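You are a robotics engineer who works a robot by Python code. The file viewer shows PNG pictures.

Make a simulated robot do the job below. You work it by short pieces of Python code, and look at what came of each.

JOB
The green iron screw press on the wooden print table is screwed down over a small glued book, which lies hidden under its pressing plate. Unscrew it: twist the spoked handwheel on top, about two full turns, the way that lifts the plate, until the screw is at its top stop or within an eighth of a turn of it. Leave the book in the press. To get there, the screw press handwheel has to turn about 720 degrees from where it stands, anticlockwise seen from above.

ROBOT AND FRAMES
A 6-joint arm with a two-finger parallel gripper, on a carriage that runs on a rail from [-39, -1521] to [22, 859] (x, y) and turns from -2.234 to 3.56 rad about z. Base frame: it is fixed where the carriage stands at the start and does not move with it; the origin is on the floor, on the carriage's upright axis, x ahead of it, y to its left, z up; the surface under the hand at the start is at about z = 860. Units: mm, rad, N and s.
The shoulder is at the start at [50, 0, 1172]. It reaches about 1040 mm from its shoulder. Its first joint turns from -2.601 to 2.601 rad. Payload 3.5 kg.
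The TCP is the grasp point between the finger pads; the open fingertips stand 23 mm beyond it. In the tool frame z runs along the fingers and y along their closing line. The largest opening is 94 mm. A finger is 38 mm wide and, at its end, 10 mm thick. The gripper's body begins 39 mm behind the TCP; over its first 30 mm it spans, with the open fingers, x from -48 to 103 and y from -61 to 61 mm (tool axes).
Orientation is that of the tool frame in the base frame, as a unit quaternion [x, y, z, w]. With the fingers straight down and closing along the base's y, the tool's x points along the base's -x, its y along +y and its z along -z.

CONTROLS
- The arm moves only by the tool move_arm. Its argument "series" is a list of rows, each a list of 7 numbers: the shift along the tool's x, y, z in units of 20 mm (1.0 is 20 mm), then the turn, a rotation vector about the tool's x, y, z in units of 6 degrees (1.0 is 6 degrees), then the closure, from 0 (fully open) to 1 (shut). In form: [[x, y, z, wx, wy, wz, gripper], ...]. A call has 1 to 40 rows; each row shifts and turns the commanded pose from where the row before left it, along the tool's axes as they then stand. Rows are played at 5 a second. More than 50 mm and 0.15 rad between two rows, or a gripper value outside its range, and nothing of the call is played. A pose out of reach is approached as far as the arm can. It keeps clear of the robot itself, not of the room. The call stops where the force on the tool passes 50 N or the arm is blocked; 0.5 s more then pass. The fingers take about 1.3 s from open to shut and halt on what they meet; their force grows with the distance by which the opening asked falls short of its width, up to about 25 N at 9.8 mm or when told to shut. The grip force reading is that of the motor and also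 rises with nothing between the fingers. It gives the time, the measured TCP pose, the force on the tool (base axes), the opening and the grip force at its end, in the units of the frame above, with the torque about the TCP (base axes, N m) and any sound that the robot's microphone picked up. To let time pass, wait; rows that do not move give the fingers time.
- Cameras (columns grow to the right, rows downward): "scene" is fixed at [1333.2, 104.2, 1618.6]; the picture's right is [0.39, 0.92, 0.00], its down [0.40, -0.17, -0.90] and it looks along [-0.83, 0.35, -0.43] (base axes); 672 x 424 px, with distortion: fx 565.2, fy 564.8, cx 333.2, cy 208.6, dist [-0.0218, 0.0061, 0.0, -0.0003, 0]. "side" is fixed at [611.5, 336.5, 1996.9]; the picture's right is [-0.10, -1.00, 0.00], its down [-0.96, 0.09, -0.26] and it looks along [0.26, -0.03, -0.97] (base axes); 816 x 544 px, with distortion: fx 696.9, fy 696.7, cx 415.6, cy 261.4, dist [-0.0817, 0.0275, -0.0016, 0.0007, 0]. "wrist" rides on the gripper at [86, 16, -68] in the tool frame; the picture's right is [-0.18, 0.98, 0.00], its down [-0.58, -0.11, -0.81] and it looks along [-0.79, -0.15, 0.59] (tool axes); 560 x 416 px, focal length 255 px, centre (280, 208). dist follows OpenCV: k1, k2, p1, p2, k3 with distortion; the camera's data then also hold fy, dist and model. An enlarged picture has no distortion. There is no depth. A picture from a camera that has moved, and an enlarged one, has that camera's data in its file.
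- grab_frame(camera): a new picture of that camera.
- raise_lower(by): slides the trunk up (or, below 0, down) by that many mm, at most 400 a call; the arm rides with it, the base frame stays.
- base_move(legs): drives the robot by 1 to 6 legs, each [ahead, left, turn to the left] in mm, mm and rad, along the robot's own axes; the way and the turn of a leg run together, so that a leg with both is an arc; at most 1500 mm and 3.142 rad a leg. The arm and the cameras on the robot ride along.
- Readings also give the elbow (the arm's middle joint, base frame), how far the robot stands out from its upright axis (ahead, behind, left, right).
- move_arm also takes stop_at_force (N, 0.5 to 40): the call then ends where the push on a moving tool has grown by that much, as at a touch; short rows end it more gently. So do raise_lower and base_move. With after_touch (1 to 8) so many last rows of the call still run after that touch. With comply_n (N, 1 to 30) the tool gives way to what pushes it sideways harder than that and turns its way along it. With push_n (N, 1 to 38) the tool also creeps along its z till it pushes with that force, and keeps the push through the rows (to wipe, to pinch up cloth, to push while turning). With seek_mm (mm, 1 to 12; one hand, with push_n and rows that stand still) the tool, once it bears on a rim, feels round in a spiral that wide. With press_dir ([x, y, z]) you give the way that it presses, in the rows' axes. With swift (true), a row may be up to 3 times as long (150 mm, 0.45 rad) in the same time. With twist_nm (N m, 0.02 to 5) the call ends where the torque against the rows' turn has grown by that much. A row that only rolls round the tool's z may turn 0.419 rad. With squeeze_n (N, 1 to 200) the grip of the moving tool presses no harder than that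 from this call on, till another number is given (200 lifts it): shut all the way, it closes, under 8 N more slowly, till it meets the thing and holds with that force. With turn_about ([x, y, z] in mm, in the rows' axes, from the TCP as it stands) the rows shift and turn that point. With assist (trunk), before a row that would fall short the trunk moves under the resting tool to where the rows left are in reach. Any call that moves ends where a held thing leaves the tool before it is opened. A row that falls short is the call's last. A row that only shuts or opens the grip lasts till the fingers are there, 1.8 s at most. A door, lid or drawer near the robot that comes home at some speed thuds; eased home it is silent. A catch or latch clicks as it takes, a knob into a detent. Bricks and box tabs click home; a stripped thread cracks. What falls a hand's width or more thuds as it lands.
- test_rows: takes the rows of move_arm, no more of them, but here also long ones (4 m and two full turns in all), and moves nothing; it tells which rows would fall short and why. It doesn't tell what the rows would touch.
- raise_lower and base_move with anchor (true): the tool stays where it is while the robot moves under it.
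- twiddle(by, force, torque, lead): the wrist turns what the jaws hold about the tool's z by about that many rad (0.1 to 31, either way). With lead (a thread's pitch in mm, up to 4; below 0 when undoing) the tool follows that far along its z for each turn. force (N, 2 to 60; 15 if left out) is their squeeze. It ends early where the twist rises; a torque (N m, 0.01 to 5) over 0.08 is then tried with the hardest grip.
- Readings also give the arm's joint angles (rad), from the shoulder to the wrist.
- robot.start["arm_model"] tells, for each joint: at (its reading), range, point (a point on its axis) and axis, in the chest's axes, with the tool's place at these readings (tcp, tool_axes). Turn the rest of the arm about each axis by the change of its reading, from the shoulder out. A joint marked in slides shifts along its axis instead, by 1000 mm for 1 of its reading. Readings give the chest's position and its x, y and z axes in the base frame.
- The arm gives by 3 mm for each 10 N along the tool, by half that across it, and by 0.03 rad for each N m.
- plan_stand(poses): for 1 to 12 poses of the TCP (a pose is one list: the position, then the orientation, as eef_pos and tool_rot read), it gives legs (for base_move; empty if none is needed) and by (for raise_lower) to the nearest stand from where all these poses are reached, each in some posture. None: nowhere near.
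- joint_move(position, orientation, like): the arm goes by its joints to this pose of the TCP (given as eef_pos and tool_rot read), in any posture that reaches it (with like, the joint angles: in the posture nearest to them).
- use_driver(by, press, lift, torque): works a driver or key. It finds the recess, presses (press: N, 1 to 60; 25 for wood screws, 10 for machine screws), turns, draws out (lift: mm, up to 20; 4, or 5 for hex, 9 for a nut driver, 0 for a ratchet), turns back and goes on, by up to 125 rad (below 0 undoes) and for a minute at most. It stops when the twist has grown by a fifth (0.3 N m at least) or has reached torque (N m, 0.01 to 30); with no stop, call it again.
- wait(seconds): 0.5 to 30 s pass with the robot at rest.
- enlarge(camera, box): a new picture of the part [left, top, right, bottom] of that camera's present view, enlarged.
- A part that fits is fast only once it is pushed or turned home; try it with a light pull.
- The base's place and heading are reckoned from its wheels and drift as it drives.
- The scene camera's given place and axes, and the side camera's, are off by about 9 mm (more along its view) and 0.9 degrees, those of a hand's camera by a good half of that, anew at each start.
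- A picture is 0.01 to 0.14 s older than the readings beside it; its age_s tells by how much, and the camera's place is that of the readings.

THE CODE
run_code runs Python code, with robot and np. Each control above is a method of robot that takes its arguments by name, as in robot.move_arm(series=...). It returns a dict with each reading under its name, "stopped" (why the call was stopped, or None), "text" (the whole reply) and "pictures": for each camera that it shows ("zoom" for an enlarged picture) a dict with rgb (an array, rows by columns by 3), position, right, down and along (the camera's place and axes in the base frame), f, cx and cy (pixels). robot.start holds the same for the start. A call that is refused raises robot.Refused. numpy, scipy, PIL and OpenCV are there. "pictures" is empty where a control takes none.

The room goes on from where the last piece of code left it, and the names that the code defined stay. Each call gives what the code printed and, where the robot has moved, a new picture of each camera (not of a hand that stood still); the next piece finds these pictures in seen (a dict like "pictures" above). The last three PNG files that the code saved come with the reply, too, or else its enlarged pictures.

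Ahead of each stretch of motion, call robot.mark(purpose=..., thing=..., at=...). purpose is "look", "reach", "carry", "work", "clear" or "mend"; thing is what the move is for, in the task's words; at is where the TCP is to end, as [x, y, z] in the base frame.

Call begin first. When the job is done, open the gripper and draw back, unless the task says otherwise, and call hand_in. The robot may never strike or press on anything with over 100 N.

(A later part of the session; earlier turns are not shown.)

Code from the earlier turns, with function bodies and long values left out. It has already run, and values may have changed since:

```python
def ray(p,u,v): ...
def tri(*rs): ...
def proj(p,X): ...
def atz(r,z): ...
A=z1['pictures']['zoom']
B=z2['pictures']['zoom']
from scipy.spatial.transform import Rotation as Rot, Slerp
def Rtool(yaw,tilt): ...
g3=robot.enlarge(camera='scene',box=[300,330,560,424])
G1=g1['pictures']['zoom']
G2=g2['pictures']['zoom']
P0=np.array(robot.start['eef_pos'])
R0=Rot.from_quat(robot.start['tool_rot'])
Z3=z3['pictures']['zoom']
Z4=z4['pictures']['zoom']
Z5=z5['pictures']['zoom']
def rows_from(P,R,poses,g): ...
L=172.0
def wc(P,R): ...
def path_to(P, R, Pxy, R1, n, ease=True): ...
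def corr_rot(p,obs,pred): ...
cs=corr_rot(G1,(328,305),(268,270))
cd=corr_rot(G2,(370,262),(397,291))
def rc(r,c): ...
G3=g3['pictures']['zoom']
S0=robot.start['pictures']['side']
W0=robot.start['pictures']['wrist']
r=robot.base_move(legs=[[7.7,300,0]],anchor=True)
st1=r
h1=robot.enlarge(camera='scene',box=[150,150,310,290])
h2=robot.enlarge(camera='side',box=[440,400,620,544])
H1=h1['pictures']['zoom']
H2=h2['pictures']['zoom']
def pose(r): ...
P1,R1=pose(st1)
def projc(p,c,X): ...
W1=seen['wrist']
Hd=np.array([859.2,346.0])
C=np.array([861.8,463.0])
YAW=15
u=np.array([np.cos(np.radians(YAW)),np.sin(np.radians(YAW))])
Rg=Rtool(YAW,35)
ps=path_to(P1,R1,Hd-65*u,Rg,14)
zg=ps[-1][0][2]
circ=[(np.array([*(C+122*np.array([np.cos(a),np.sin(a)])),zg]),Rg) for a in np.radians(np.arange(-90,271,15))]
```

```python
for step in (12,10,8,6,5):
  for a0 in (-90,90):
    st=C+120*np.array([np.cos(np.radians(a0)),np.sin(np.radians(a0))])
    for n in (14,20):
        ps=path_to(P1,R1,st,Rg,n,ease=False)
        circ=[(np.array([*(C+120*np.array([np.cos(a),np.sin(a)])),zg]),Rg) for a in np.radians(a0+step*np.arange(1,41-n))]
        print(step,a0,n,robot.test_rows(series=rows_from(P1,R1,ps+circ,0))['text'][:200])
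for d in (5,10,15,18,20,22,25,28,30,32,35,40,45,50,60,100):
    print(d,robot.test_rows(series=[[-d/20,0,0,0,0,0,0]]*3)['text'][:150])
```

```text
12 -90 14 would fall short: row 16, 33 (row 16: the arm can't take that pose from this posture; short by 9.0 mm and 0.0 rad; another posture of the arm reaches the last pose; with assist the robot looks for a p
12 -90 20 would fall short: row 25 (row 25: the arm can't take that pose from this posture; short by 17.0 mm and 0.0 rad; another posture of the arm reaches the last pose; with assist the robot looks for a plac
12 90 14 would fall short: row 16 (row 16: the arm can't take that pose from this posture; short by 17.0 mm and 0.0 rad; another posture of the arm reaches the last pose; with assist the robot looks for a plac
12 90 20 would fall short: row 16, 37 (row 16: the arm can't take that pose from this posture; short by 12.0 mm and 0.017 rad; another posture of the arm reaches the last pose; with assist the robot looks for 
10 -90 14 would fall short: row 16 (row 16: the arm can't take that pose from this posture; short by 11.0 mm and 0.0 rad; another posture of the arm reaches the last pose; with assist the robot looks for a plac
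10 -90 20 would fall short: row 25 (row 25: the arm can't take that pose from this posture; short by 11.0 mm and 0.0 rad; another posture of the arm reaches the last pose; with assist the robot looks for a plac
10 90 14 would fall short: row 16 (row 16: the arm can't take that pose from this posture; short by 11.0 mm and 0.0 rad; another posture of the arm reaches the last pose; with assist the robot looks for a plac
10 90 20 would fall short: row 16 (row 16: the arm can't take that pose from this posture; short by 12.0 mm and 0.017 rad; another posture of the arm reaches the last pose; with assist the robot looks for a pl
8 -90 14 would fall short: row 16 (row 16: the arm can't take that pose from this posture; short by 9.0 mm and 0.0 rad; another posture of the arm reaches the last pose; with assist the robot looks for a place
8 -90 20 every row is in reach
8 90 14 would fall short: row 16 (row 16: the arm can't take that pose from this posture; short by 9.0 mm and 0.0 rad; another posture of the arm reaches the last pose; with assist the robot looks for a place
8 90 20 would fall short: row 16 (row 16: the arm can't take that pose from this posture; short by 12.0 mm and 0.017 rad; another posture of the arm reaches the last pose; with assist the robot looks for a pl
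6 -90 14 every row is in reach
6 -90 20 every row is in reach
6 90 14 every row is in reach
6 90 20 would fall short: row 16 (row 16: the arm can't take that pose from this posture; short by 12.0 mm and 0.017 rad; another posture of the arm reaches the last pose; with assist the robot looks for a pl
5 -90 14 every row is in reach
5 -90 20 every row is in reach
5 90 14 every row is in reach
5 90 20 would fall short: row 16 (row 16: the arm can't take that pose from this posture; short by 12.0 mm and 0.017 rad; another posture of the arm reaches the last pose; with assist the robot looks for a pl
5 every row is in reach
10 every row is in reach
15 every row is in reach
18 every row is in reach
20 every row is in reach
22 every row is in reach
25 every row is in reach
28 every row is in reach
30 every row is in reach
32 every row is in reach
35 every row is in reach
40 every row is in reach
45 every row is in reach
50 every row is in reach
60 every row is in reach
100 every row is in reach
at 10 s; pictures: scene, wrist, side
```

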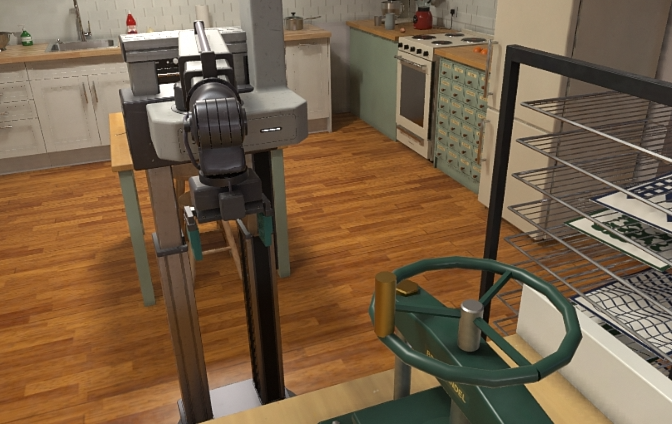

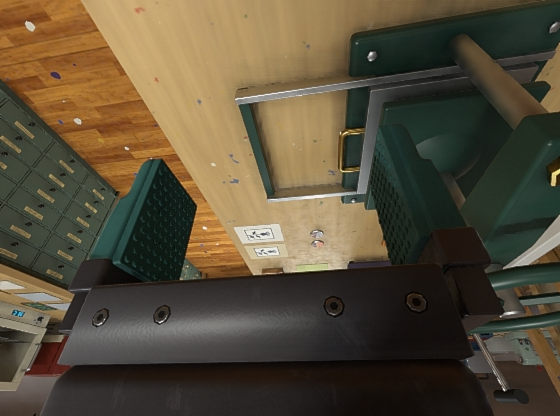

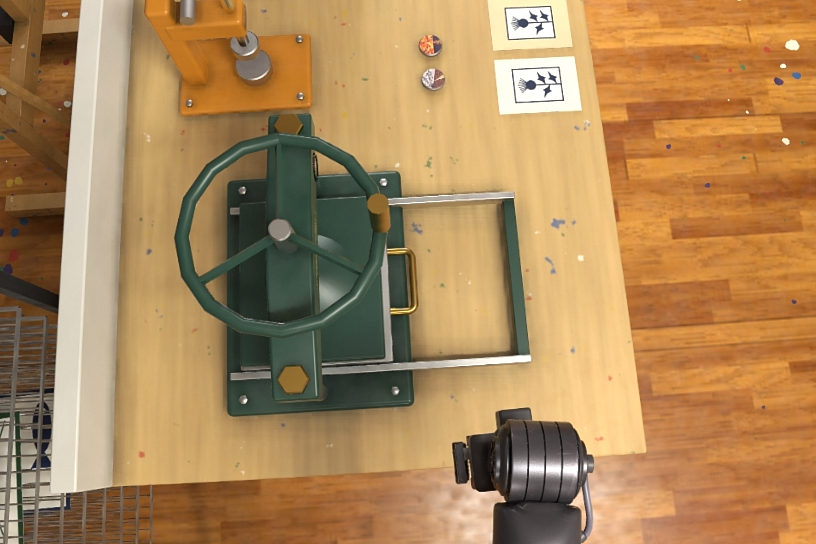

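```python
ps=path_to(P1,R1,Hd-55*u,Rg,14)
rows=rows_from(P1,R1,ps,np.linspace(0.05,0.33,14))
print(robot.test_rows(series=rows)['text'])
robot.mark(purpose='reach',thing='screw press handwheel',at=[float(x) for x in ps[-1][0]])
st2=robot.move_arm(series=rows); print(st2['text'],ps[-1][0])
Pc,Rc=ps[-1]
k1=robot.enlarge(camera='scene',box=[290,210,490,350])
k2=robot.enlarge(camera='side',box=[330,180,480,320])
k3=robot.enlarge(camera='wrist',box=[130,90,430,320])
```

```text
every row is in reach
time: 13.1
eef_pos: [804.4, 332.9, 1265.7]
tool_rot: [-0.124, 0.945, 0.039, 0.299]
force: [0.3, 0.3, -0.2]
ft_torque: [-0.04, -0.02, 0.0]
grip_width: 62.8
finger_force: 0.0
joint angles: [-0.007, 0.0, 0.136, 0.113, 0.173, -0.979, -0.305]
elbow: [610.5, 306.2, 1404.2]
joints allow a turn about the tool's z of: [3.316, -2.618]
trunk travel left (down, up): [-930.0, 40.0]
robot x, y, heading: [8.8, 299.8, 0.004]
stands out: [834.0, 218.0, 772.0, 2034.0]
chest position: [7.4, 300.1, 1404.4]
chest axes: [[1.0, 0.0037, 0.0], [-0.0037, 1.0, 0.0], [0.0, 0.0, 1.0]] [ 806.07407955  331.76495252 1262.80550438]
at 13 s; pictures: scene, wrist, side, 107_zoom.png, 108_zoom.png, 109_zoom.png
```

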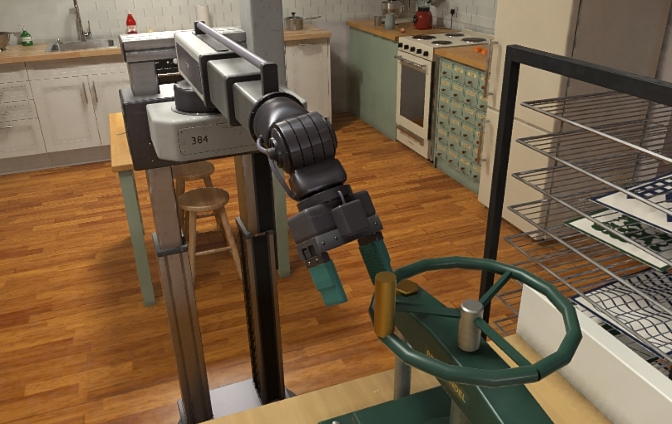

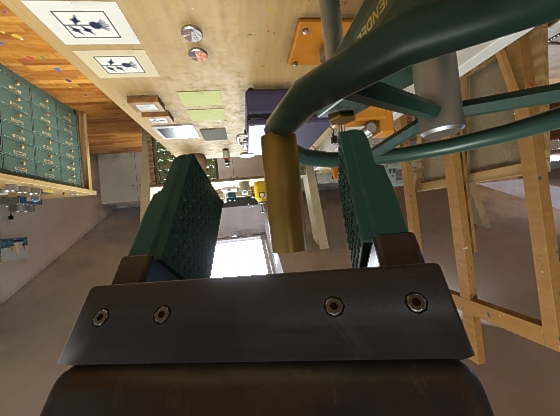

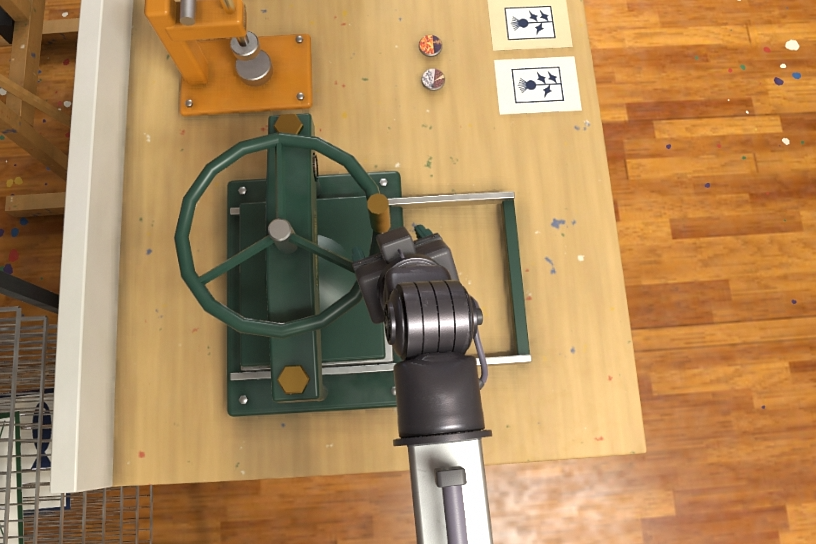

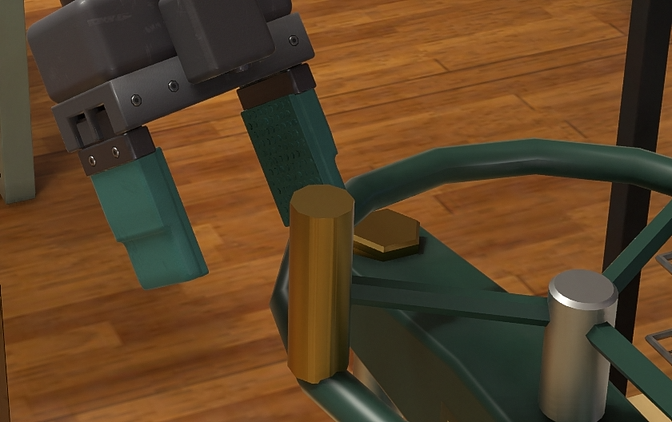

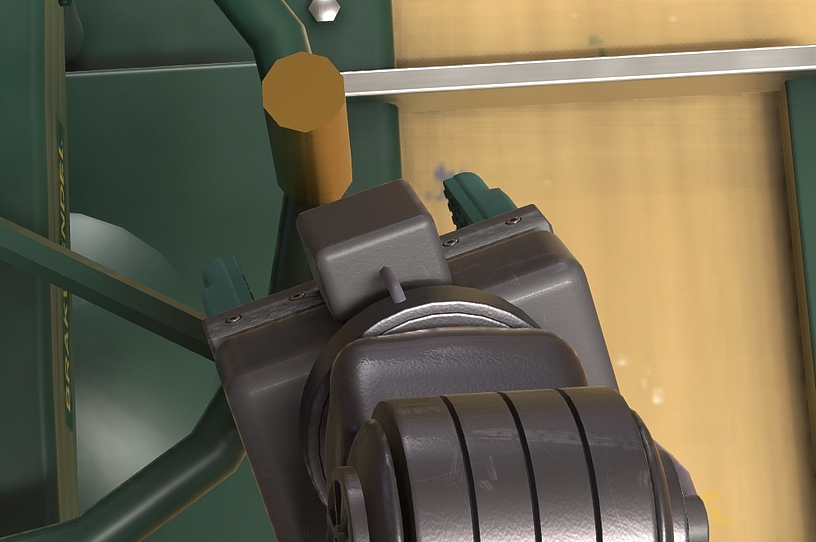

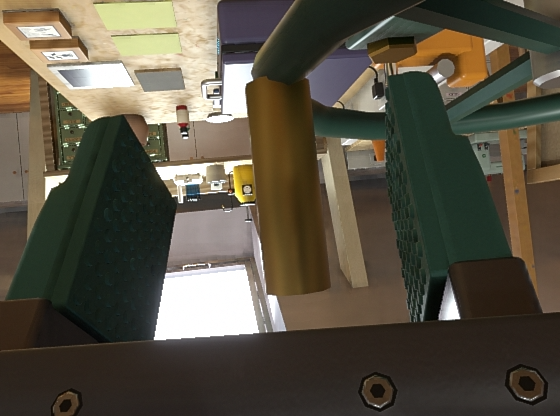

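```python
from scipy.optimize import least_squares
K1,K2,K3=[k['pictures']['zoom'] for k in (k1,k2,k3)]
print(k3['text'])
W2=seen['wrist'];P2,R2=pose(k3) if 'eef_pos' in k3 else pose(st2)
poses3=[(P0,R0),(P1,R1),(P2,R2)]
def cam_adj(p,d,Rt=None):
    q={k:v for k,v in p.items() if k!='rgb'}
    t,w=d[:3],d[3:]
    if Rt is not None: t,w=Rt.apply(t),Rt.apply(w)
    r=Rot.from_rotvec(w); q['position']=p['position']+t
    for k in('right','down','along'): q[k]=r.apply(p[k])
    return q
def unpack(x):
    return dict(sc=x[0:6],sd=x[6:12],wr=x[12:18],g=x[18:22],H=x[22:24],ht=x[24],hb=x[25],hub=x[26:29],bolt=x[29:32],rail=x[32:35],dp=x[35:44].reshape(3,3),rh=x[44])
def res(x,show=False):
    U=unpack(x);a,b1,b2,c=U['g'];out=[]
    ys=[-b1,-b2,b2,b1]
    def add(nm,p,X,uv,mm):
        e=proj(p,X)-uv; s=((np.array(X)-p['position'])@p['along'])/p['f']
        if show: print(nm,(e*s).round(2))
        out.extend(e*s/mm)
    T=lambda i,t: poses3[i][0]+U['dp'][i]+poses3[i][1].apply(t)
    def wcam(p,i):
        q=cam_adj(p,U['wr'],poses3[i][1]);q['position']=q['position']+U['dp'][i];return q
    sc=lambda p:cam_adj(p,U['sc']); sd=lambda p:cam_adj(p,U['sd'])
    for i,p,obs in [(0,G1,[(237.5,227),(280,216.5),(381,189.5),(421,179)]),(1,H1,[(257,202),(295,196),(385,179),(421,172.5)]),(2,K1,[(136,100),(173,86),None,(293.5,41)])]:
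        for y,o in zip(ys,obs):
            if o: add('sc screw',sc(p),T(i,[-a,y,-c]),o,0.4)
    for y,o in zip(ys,[(513,220),(450,242),(297,296),(234,319)]): add('sd screw',sd(K2),T(2,[-a,y,-c]),o,0.4)
    for y,o in zip(ys,[(100.5,317),(162,314),(333.5,306),(416,302)]): add('wr screw',wcam(W2,2),T(2,[a,y,-c]),o,0.4)
    add('tip',sc(G1),T(0,[0,0,23]),(328,305),2)
    add('tip',sc(K1),T(2,[0,-36.4,23]),(175,281),1.5)
    add('wc',sd(H2),T(1,[0,0,-172]),(440,228),3)
    Ht=[*U['H'],U['ht']];Hb=[*U['H'],U['hb']]
    add('ht',sd(Z3),Ht,(361,195),.3);add('ht',sc(Z4),Ht,(268,79),.3)
    add('hb',sd(Z3),Hb,(380,331),.7);add('hb',sc(Z4),Hb,(262,336),1)
    w=wcam(K3,2);v=w['position'][:2]-U['H'];v/=np.linalg.norm(v)
    add('ht w',w,[*(U['H']+U['rh']*v),U['ht']],(298,294.5),.5)
    add('hb w',w,Hb,(278,82),1)
    add('hub',sd(A),U['hub'],(377,270),.4);add('hub',sc(Z5),U['hub'],(311,73),.4);add('hub w',wcam(W2,2),U['hub'],(442,133),1.2)
    add('bolt',sd(S0),U['bolt'],(395,391),1.5);add('bolt',sc(G3),U['bolt'],(92,410),1);add('bolt w',wcam(W1,1),U['bolt'],(372,56),1.5)
    add('rail',sd(S0),U['rail'],(530,360),2);add('rail',wcam(W0,0),U['rail'],(217,212),1.5);add('rail',wcam(W1,1),U['rail'],(235,99),2)
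    for k,s in (('sc',1),('sd',1),('wr',.55)):
        out.extend(U[k][:3]/(7*s));out.extend(U[k][3:]/(0.013*s))
    out.extend(U['dp'].ravel()/1.0);out.append((U['rh']-11.8)/.3);out.append((a-19)/4)
    return np.array(out)
x0=np.r_[np.zeros(18),19,42,22,48,859,346,1289,1215,862,463,1222,685,349,905,715,128,898,np.zeros(9),12]
sol=least_squares(res,x0,x_scale=np.r_[[1,1,1,.002,.002,.002]*3,np.ones(27)]);U=unpack(sol.x);res(sol.x,True)
sdv=unpack(np.sqrt(np.diag(np.linalg.inv(sol.jac.T@sol.jac))))
for k in U: print(k,np.round(U[k],3),np.round(sdv[k],3))
print('R',np.linalg.norm(U['H']-U['hub'][:2]))
```

```text
1.81 times; it has an f, cx and cy of its own
sc screw [ 0.11 -0.  ]
sc screw [-0.03 -0.19]
sc screw [-0.16  0.14]
sc screw [-0.01  0.14]
sc screw [0.07 0.13]
sc screw [-0.03 -0.25]
sc screw [-0.03  0.12]
sc screw [-0.06  0.13]
sc screw [-0.13  0.02]
sc screw [0.04 0.01]
sc screw [ 0.27 -0.12]
sd screw [0.05 0.05]
sd screw [0.22 0.04]
sd screw [0.07 0.08]
sd screw [-0.03 -0.1 ]
wr screw [0.1 0.1]
wr screw [-0.01  0.09]
wr screw [ 0.13 -0.04]
wr screw [-0.02 -0.05]
tip [ 1.49 -2.82]
tip [0.78 1.29]
wc [-1.44 -0.34]
ht [-0.17 -0.14]
ht [-0.08 -0.04]
hb [-0.16  0.47]
hb [-0.3  -0.44]
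ht w [-0.16 -0.23]
hb w [-0.92  0.02]
hub [0.08 0.02]
hub [ 0.07 -0.01]
hub w [0.17 0.03]
bolt [-0.37  0.27]
bolt [-0.32  0.14]
bolt w [0.41 0.31]
rail [ 0.76 -0.26]
rail [0.3  0.24]
rail [ 0.2  -0.72]
sc [-4.157 -3.538  8.672 -0.014  0.01   0.014] [3.562e+00 3.162e+00 2.992e+00 3.000e-03 4.000e-03 4.000e-03]
sd [-0.553 -3.411  3.65  -0.006  0.013  0.006] [3.558 2.928 3.742 0.004 0.005 0.004]
wr [-1.990e-01  3.682e+00  2.732e+00  2.000e-03  5.000e-03 -0.000e+00] [0.858 0.452 1.211 0.003 0.006 0.005]
g [24.991 38.956 21.418 48.319] [0.651 0.224 0.167 1.159]
H [857.886 345.627] [1.243 0.928]
ht 1290.328 1.4
hb 1215.946 1.641
hub [ 860.495  463.602 1221.448] [1.35  1.322 1.596]
bolt [683.718 350.632 900.24 ] [1.859 1.403 2.866]
rail [712.965 132.281 896.645] [2.908 2.05  3.568]
dp [[ 0.337  0.251 -0.021]
 [-0.301  0.547  0.771]
 [ 0.06  -0.656 -1.001]] [[0.912 0.779 0.894]
 [0.887 0.674 0.752]
 [0.882 0.818 0.877]]
rh 11.813 0.3
R 118.00384033890515
at 13 s; pictures: none, as the robot has not moved
```

```python
Hd=np.array([857.9,346.0]);C=np.array([860.5,464.0]);Rw=118.0
Pc=np.array([804.9,332.3,1264.6]);Rc=Rg
TILT=37.0
ps=path_to(Pc,Rc,Hd,Rtool(YAW,TILT),7)
rows=rows_from(Pc,Rc,ps,np.linspace(0.35,0.5,7))+[[0,0,0,0,0,0,1]]
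print(robot.test_rows(series=rows)['text'])
robot.mark(purpose='reach',thing='screw press handwheel',at=[float(x) for x in ps[-1][0]])
st3=robot.move_arm(series=rows); print(st3['text'],ps[-1][0])
Pc,Rc=ps[-1]
m1=robot.enlarge(camera='scene',box=[310,220,510,360])
m3=robot.enlarge(camera='wrist',box=[130,50,480,310])
```

```text
every row is in reach
time: 15.7
eef_pos: [858.9, 346.4, 1268.1]
tool_rot: [-0.124, 0.94, 0.042, 0.315]
force: [-0.5, 1.2, -0.5]
ft_torque: [0.05, -0.04, -0.01]
grip_width: 23.7
finger_force: 24.7
joint angles: [-0.023, 0.0, 0.162, 0.14, 0.176, -0.944, -0.293]
elbow: [658.1, 318.0, 1403.8]
joints allow a turn about the tool's z of: [3.316, -2.618]
trunk travel left (down, up): [-930.0, 40.0]
robot x, y, heading: [8.8, 299.8, 0.004]
stands out: [884.0, 219.0, 772.0, 2034.0]
chest position: [7.3, 300.3, 1404.8]
chest axes: [[1.0, 0.0037, 0.0], [-0.0037, 1.0, -0.0001], [0.0, 0.0001, 1.0]] [ 857.9         346.         1268.12884389]
at 16 s; pictures: scene, wrist, side, 113_zoom.png, 114_zoom.png
```

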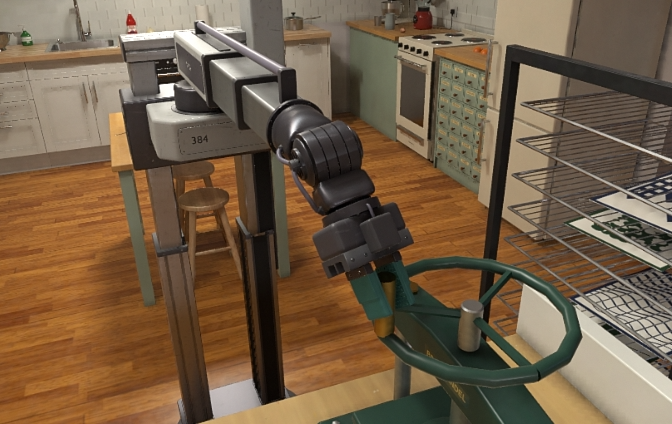

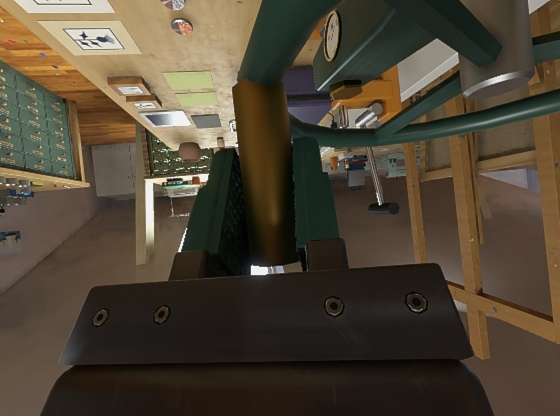

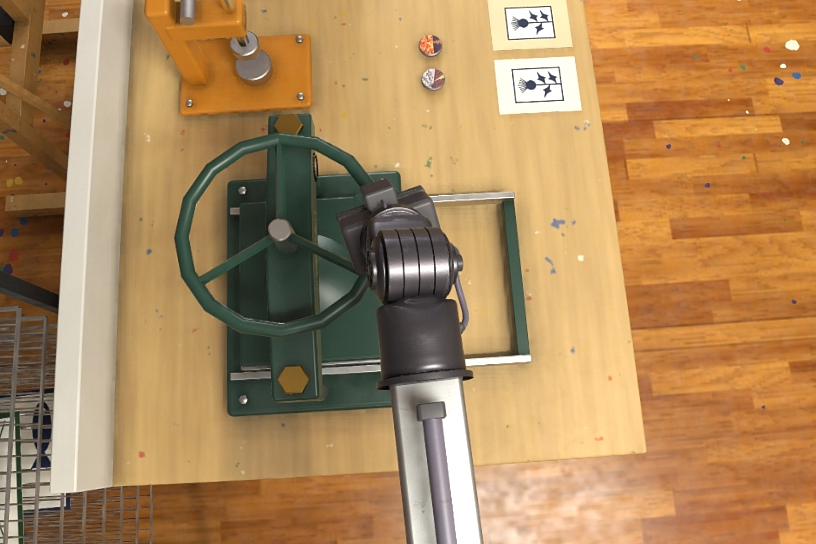

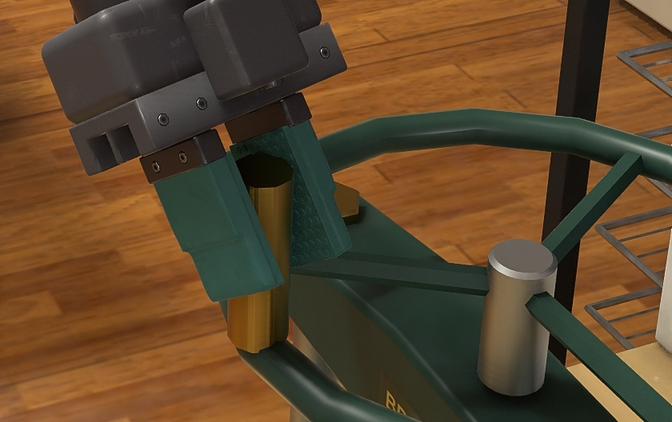

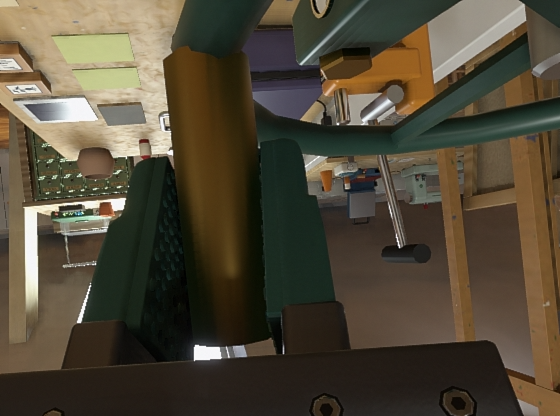

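```python
a0=np.degrees(np.arctan2(*(Hd-C)[::-1])); ang=0.0
zwc=wc(Pc,Rc)[2]
def cpose(a,tilt,yaw=YAW,C_=None,R_=None):
    C_=C if C_ is None else C_; R_=Rw if R_ is None else R_
    t=np.radians(a0+a); r=Rtool(yaw,tilt)
    return np.array([*(C_+R_*np.array([np.cos(t),np.sin(t)])),zwc+r.apply([0,0,L])[2]]),r
log=[]
def report(r,a):
    t=np.radians(a0+a);F=np.array(r['force']);P=np.array(r['eef_pos'])
    print('cmd ang',a,'meas ang',round((np.degrees(np.arctan2(*(P[:2]-C)[::-1]))-a0)%360,1),'rad',round(np.linalg.norm(P[:2]-C),1),'z',P[2],'Fr',round(F[0]*np.cos(t)+F[1]*np.sin(t),1),'Ft',round(-F[0]*np.sin(t)+F[1]*np.cos(t),1),'Fz',F[2],'T',r['ft_torque'],'w',r['grip_width'],r['stopped'])
    log.append((a,r))
def looks():
    return [robot.enlarge(camera='side',box=[160,110,430,350])['pictures']['zoom'],robot.enlarge(camera='scene',box=[350,230,610,424])['pictures']['zoom'],robot.enlarge(camera='wrist',box=[130,50,480,310])['pictures']['zoom']]
angs=[1,2.5]+list(np.arange(4,30.1,2))
ps=[cpose(a,TILT) for a in angs]
rows=rows_from(Pc,Rc,ps,1)
print(robot.test_rows(series=rows)['text'])
robot.mark(purpose='work',thing='screw press handwheel',at=[float(x) for x in ps[-1][0]])
r=robot.move_arm(series=rows,stop_at_force=38); print(r['text']);ang=30;report(r,ang)
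Pc,Rc=ps[-1]
lk30=looks()
```

```text
every row is in reach
time: 19.3
eef_pos: [916.1, 358.2, 1268.0]
tool_rot: [-0.127, 0.94, 0.043, 0.315]
force: [-4.1, -4.1, 0.3]
ft_torque: [0.03, -0.02, 0.26]
grip_width: 23.7
finger_force: 25.5
joint angles: [-0.037, 0.0, 0.19, 0.168, 0.171, -0.942, -0.284]
elbow: [714.5, 327.2, 1404.7]
joints allow a turn about the tool's z of: [3.142, -2.618]
trunk travel left (down, up): [-930.0, 40.0]
robot x, y, heading: [8.8, 299.8, 0.004]
stands out: [942.0, 219.0, 772.0, 2034.0]
chest position: [7.3, 299.5, 1405.4]
chest axes: [[1.0, 0.0035, 0.0], [-0.0035, 1.0, 0.0003], [0.0, -0.0003, 1.0]]
cmd ang 30 meas ang 29.0 rad 119.5 z 1268.0 Fr 1.6 Ft -5.6 Fz 0.3 T [0.03, -0.02, 0.26] w 23.7 None
at 19 s; pictures: scene, wrist, side, 118_zoom.png, 119_zoom.png, 120_zoom.png
```

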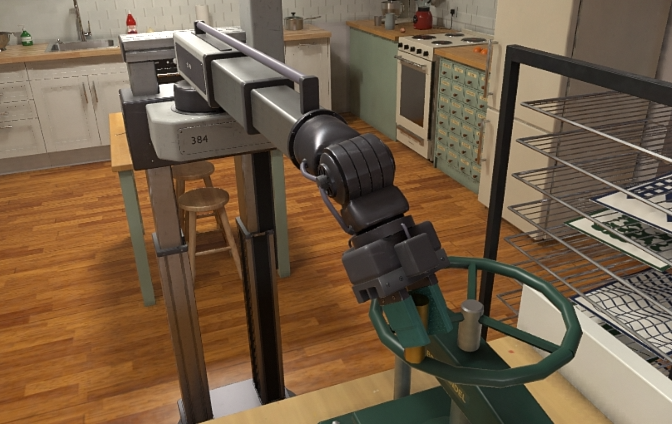

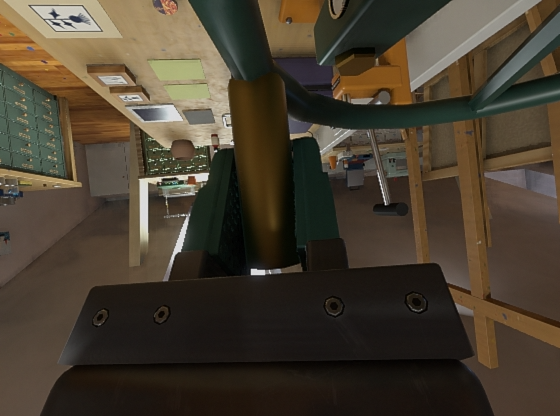

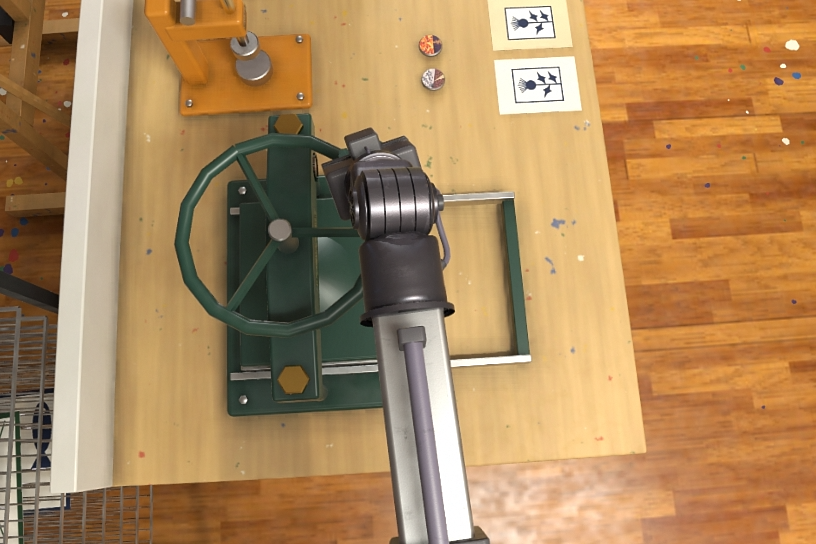

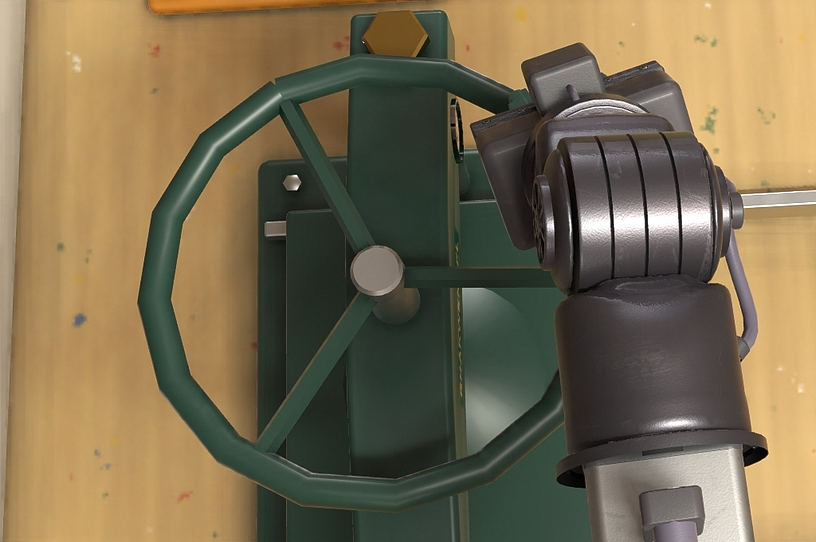

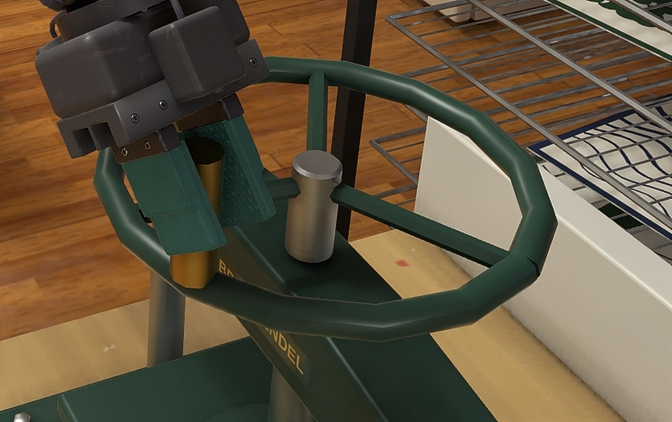

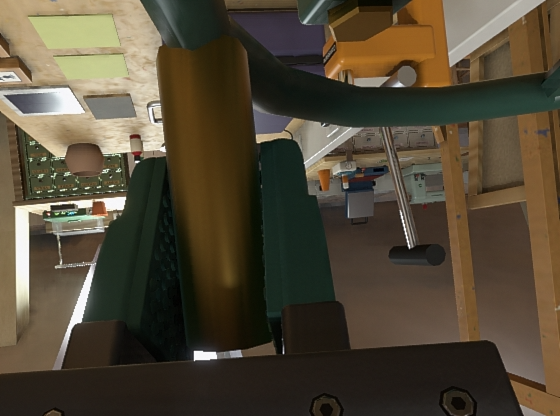

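```python
angs=[32,35.5]+list(np.arange(40,175.1,5))+[178.5,180]
ps=[cpose(a,TILT) for a in angs]
rows=rows_from(Pc,Rc,ps,1)
t=robot.test_rows(series=rows)['text'];print(t)
if t.startswith('every'):
    robot.mark(purpose='work',thing='screw press handwheel',at=[float(x) for x in ps[-1][0]])
    r=robot.move_arm(series=rows); print(r['text']);ang=180;report(r,ang)
    Pc,Rc=ps[-1]
    lk180=looks()
```

```text
every row is in reach
time: 26.1
eef_pos: [866.9, 583.0, 1267.3]
tool_rot: [-0.129, 0.94, 0.043, 0.314]
force: [4.8, 3.6, -0.4]
ft_torque: [-0.05, 0.04, 0.28]
grip_width: 23.7
finger_force: 24.8
joint angles: [-0.34, 0.0, 0.187, 0.166, -0.056, -0.925, 0.093]
elbow: [669.1, 523.5, 1406.1]
joints allow a turn about the tool's z of: [2.793, -2.967]
trunk travel left (down, up): [-930.0, 40.0]
robot x, y, heading: [8.8, 299.9, 0.004]
stands out: [893.0, 219.0, 772.0, 2034.0]
chest position: [8.0, 301.3, 1405.2]
chest axes: [[1.0, 0.0039, -0.0009], [-0.0039, 1.0, -0.0006], [0.0009, 0.0006, 1.0]]
cmd ang 180 meas ang 178.2 rad 119.2 z 1267.3 Fr 3.7 Ft -4.7 Fz -0.4 T [-0.05, 0.04, 0.28] w 23.7 None
at 26 s; pictures: scene, wrist, side, 124_zoom.png, 125_zoom.png, 126_zoom.png
```

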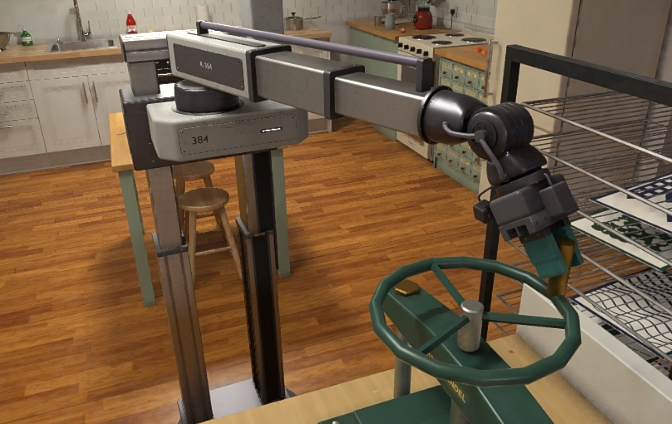

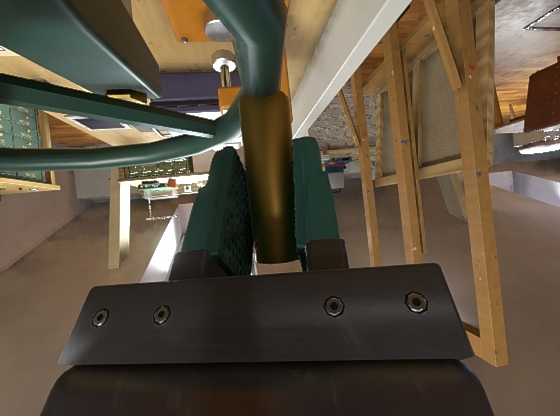

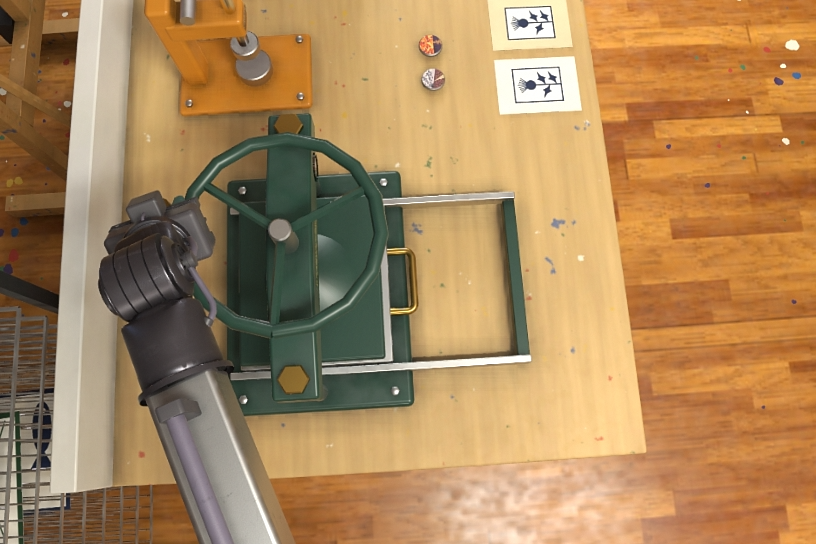

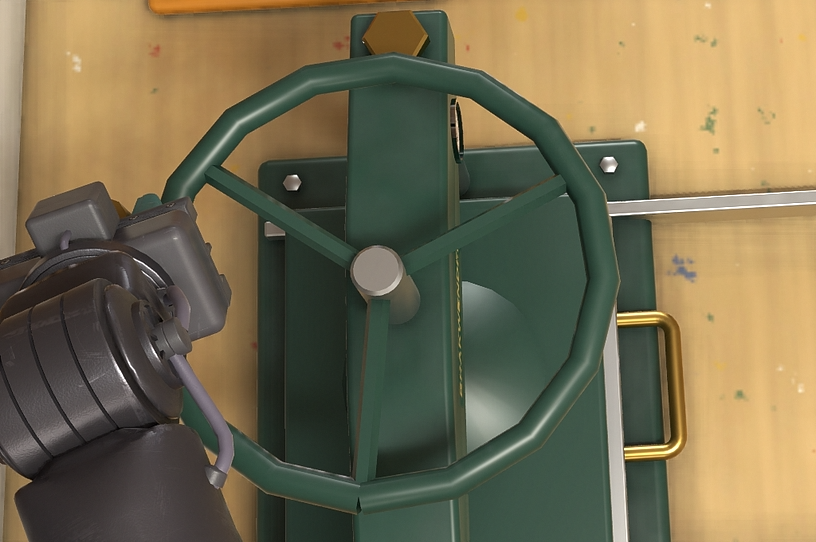

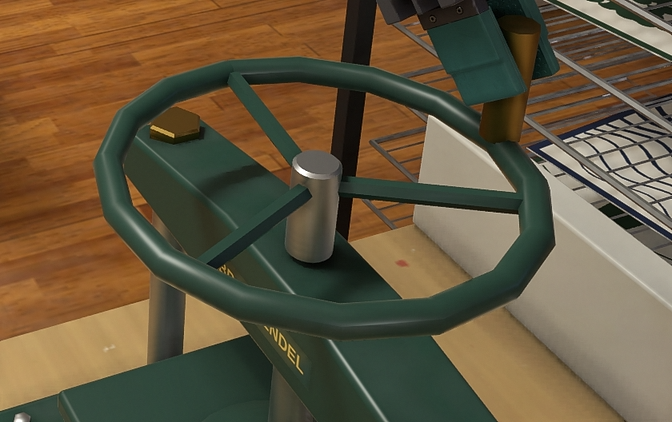

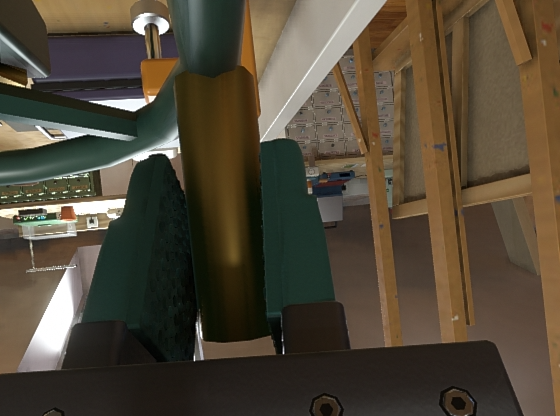

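```python
sc=lambda p:cam_adj(p,U['sc']); sd=lambda p:cam_adj(p,U['sd'])
def wang(uv,p=A):
    X=atz(ray(sd(p),*uv),1209); d=X[:2]-U['hub'][:2]; return np.degrees(np.arctan2(d[1],d[0])),np.linalg.norm(d)
print('seam start',wang((374,66)),'30',wang((281,89)),'180',wang((360,499)))
X=atz(ray(sc(lk180[1]),521,25),U['ht']); print('handle',X,np.linalg.norm(X[:2]-U['hub'][:2]),np.degrees(np.arctan2(*(X[:2]-U['hub'][:2])[::-1]))-a0)
P,R=pose(r); v=np.array([-u[1],u[0]]); print('in pads',(X[:2]-P[:2])@u,(X[:2]-P[:2])@v)
for nm,w,uv,rr in (('0',m3['pictures']['zoom'],(206,57),st3),('30',lk30[2],(201,46),log[0][1]),('180',lk180[2],(213,74),r)):
    P,R=pose(rr); X=atz(ray(cam_adj(w,U['wr'],R),*uv),U['hb']+1); print(nm,(X[:2]-P[:2])@u,(X[:2]-P[:2])@v)
```

```text
seam start (np.float64(-0.6500157947967389), np.float64(121.32122355870962)) 30 (np.float64(23.973447964481682), np.float64(122.78614884016636)) 180 (np.float64(172.18182299545583), np.float64(118.86844386601712))
handle [ 874.26842871  582.82029887 1290.32787955] 120.01128017078145 174.67182756780187
in pads 7.07084551731428 -2.0806676507196538
0 -1.341067031695292 -0.04707101894384983
30 -5.945667436831639 0.9888230297677304
180 5.936471506563153 1.834237652181603
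at 26 s; pictures: none, as the robot has not moved
```

```python
def cpose2(a):
    s=np.clip((a-180)/30,0,1); R_=118+1.0*s; lead=np.radians(1.5*s)
    t=np.radians(a0+a-YAW); r=Rtool(YAW,TILT)
    xy=C+R_*(np.cos(t)*u+np.sin(t+lead)*v)
    return np.array([*xy,zwc+r.apply([0,0,L])[2]]),r
def crank(a1,n=40,**kw):
    global Pc,Rc,ang
    w=np.ones(n);w[0]=w[-1]=0.5
    angs=ang+(a1-ang)*np.cumsum(w)/w.sum()
    ps=[cpose2(a) for a in angs]; rows=rows_from(Pc,Rc,ps,1)
    t=robot.test_rows(series=rows)['text']
    if not t.startswith('every'): print(t); return None
    robot.mark(purpose='work',thing='screw press handwheel',at=[float(x) for x in ps[-1][0]])
    r=robot.move_arm(series=rows,**kw); print(r['text']); ang=a1; report(r,ang); Pc,Rc=ps[-1]; print('aim',Pc)
    return r
r=crank(414)
if r: lk414=looks()
```

```text
time: 34.5
eef_pos: [955.1, 387.6, 1268.6]
tool_rot: [-0.127, 0.939, 0.043, 0.316]
force: [8.1, -15.3, 9.8]
ft_torque: [-0.06, 0.03, 0.35]
grip_width: 24.0
finger_force: 24.9
joint angles: [-0.073, 0.0, 0.209, 0.19, 0.143, -0.937, -0.241]
elbow: [754.4, 355.0, 1407.1]
joints allow a turn about the tool's z of: [3.142, -2.793]
trunk travel left (down, up): [-930.0, 40.0]
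robot x, y, heading: [8.8, 299.7, 0.004]
stands out: [981.0, 218.0, 772.0, 2034.0]
chest position: [7.4, 298.3, 1405.2]
chest axes: [[1.0, 0.0031, 0.0001], [-0.0031, 1.0, 0.0015], [-0.0001, -0.0015, 1.0]]
cmd ang 414 meas ang 52.3 rad 121.6 z 1268.6 Fr 15.7 Ft -7.3 Fz 9.8 T [-0.06, 0.03, 0.35] w 24.0 None
aim [ 954.70704017  393.82252286 1268.12884389]
at 34 s; pictures: scene, wrist, side, 130_zoom.png, 131_zoom.png, 132_zoom.png
```

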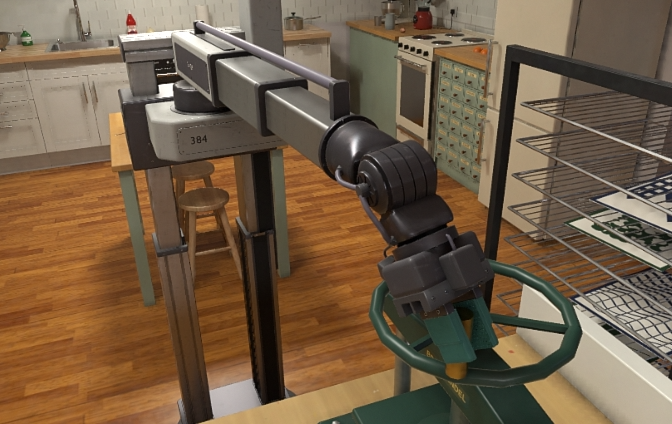

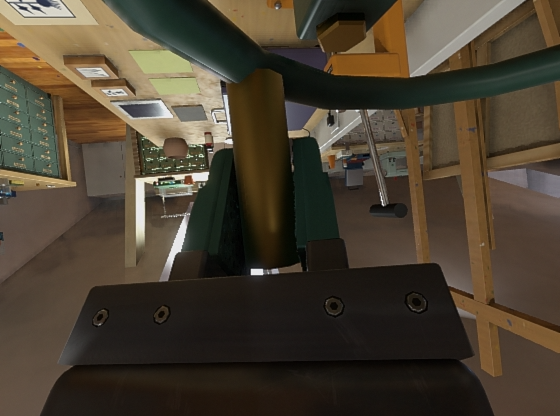

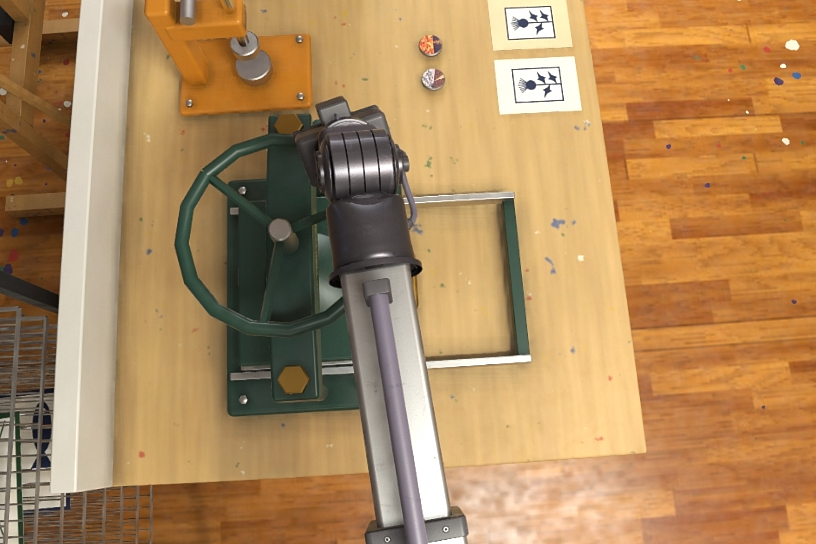

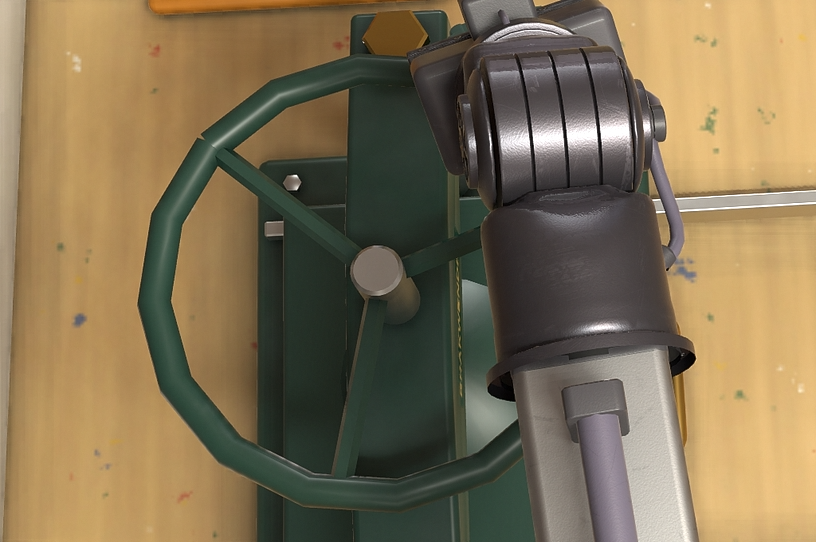

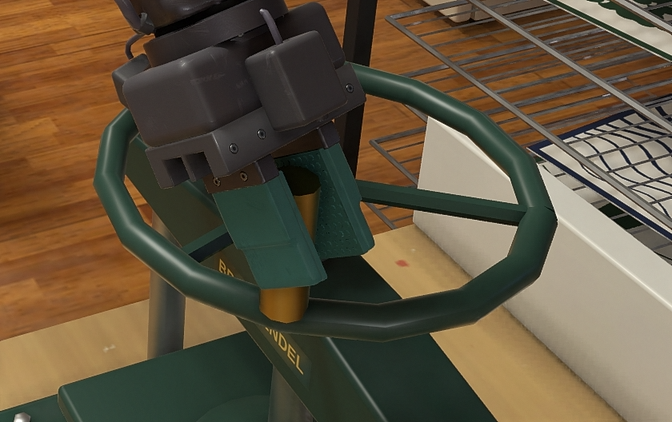

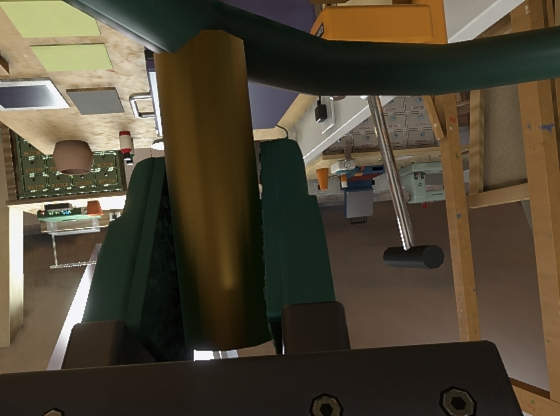

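```python
def cpose2(a):
    s=np.clip((a-414)/15,0,1); R_=119; lead=np.radians(1.5*(1-s))
    t=np.radians(a0+a-YAW); r=Rtool(YAW,TILT)
    xy=C+R_*(np.cos(t)*u+np.sin(t+lead)*v)
    return np.array([*xy,zwc+r.apply([0,0,L])[2]]),r
print('seam',wang((210,143)))
r=crank(648)
if r: lk648=looks()
```

```text
seam (np.float64(46.682722556292006), np.float64(122.46002968824318))
time: 42.8
eef_pos: [739.8, 428.6, 1269.6]
tool_rot: [-0.127, 0.939, 0.043, 0.316]
force: [-15.3, -1.2, 0.2]
ft_torque: [0.05, -0.07, 0.17]
grip_width: 23.8
finger_force: 25.3
joint angles: [-0.168, 0.0, 0.105, 0.089, 0.075, -0.925, -0.124]
elbow: [541.6, 383.7, 1404.1]
joints allow a turn about the tool's z of: [2.967, -2.793]
trunk travel left (down, up): [-930.0, 40.0]
robot x, y, heading: [8.8, 299.8, 0.004]
stands out: [766.0, 219.0, 772.0, 2034.0]
chest position: [5.6, 299.8, 1405.6]
chest axes: [[1.0, 0.0033, 0.0018], [-0.0033, 1.0, 0.0003], [-0.0018, -0.0003, 1.0]]
cmd ang 648 meas ang 287.6 rad 125.8 z 1269.6 Fr 15.0 Ft -3.3 Fz 0.2 T [0.05, -0.07, 0.17] w 23.8 None
aim [ 746.54168113  429.72899824 1268.12884389]
at 43 s; pictures: scene, wrist, side, 136_zoom.png, 137_zoom.png, 138_zoom.png
```

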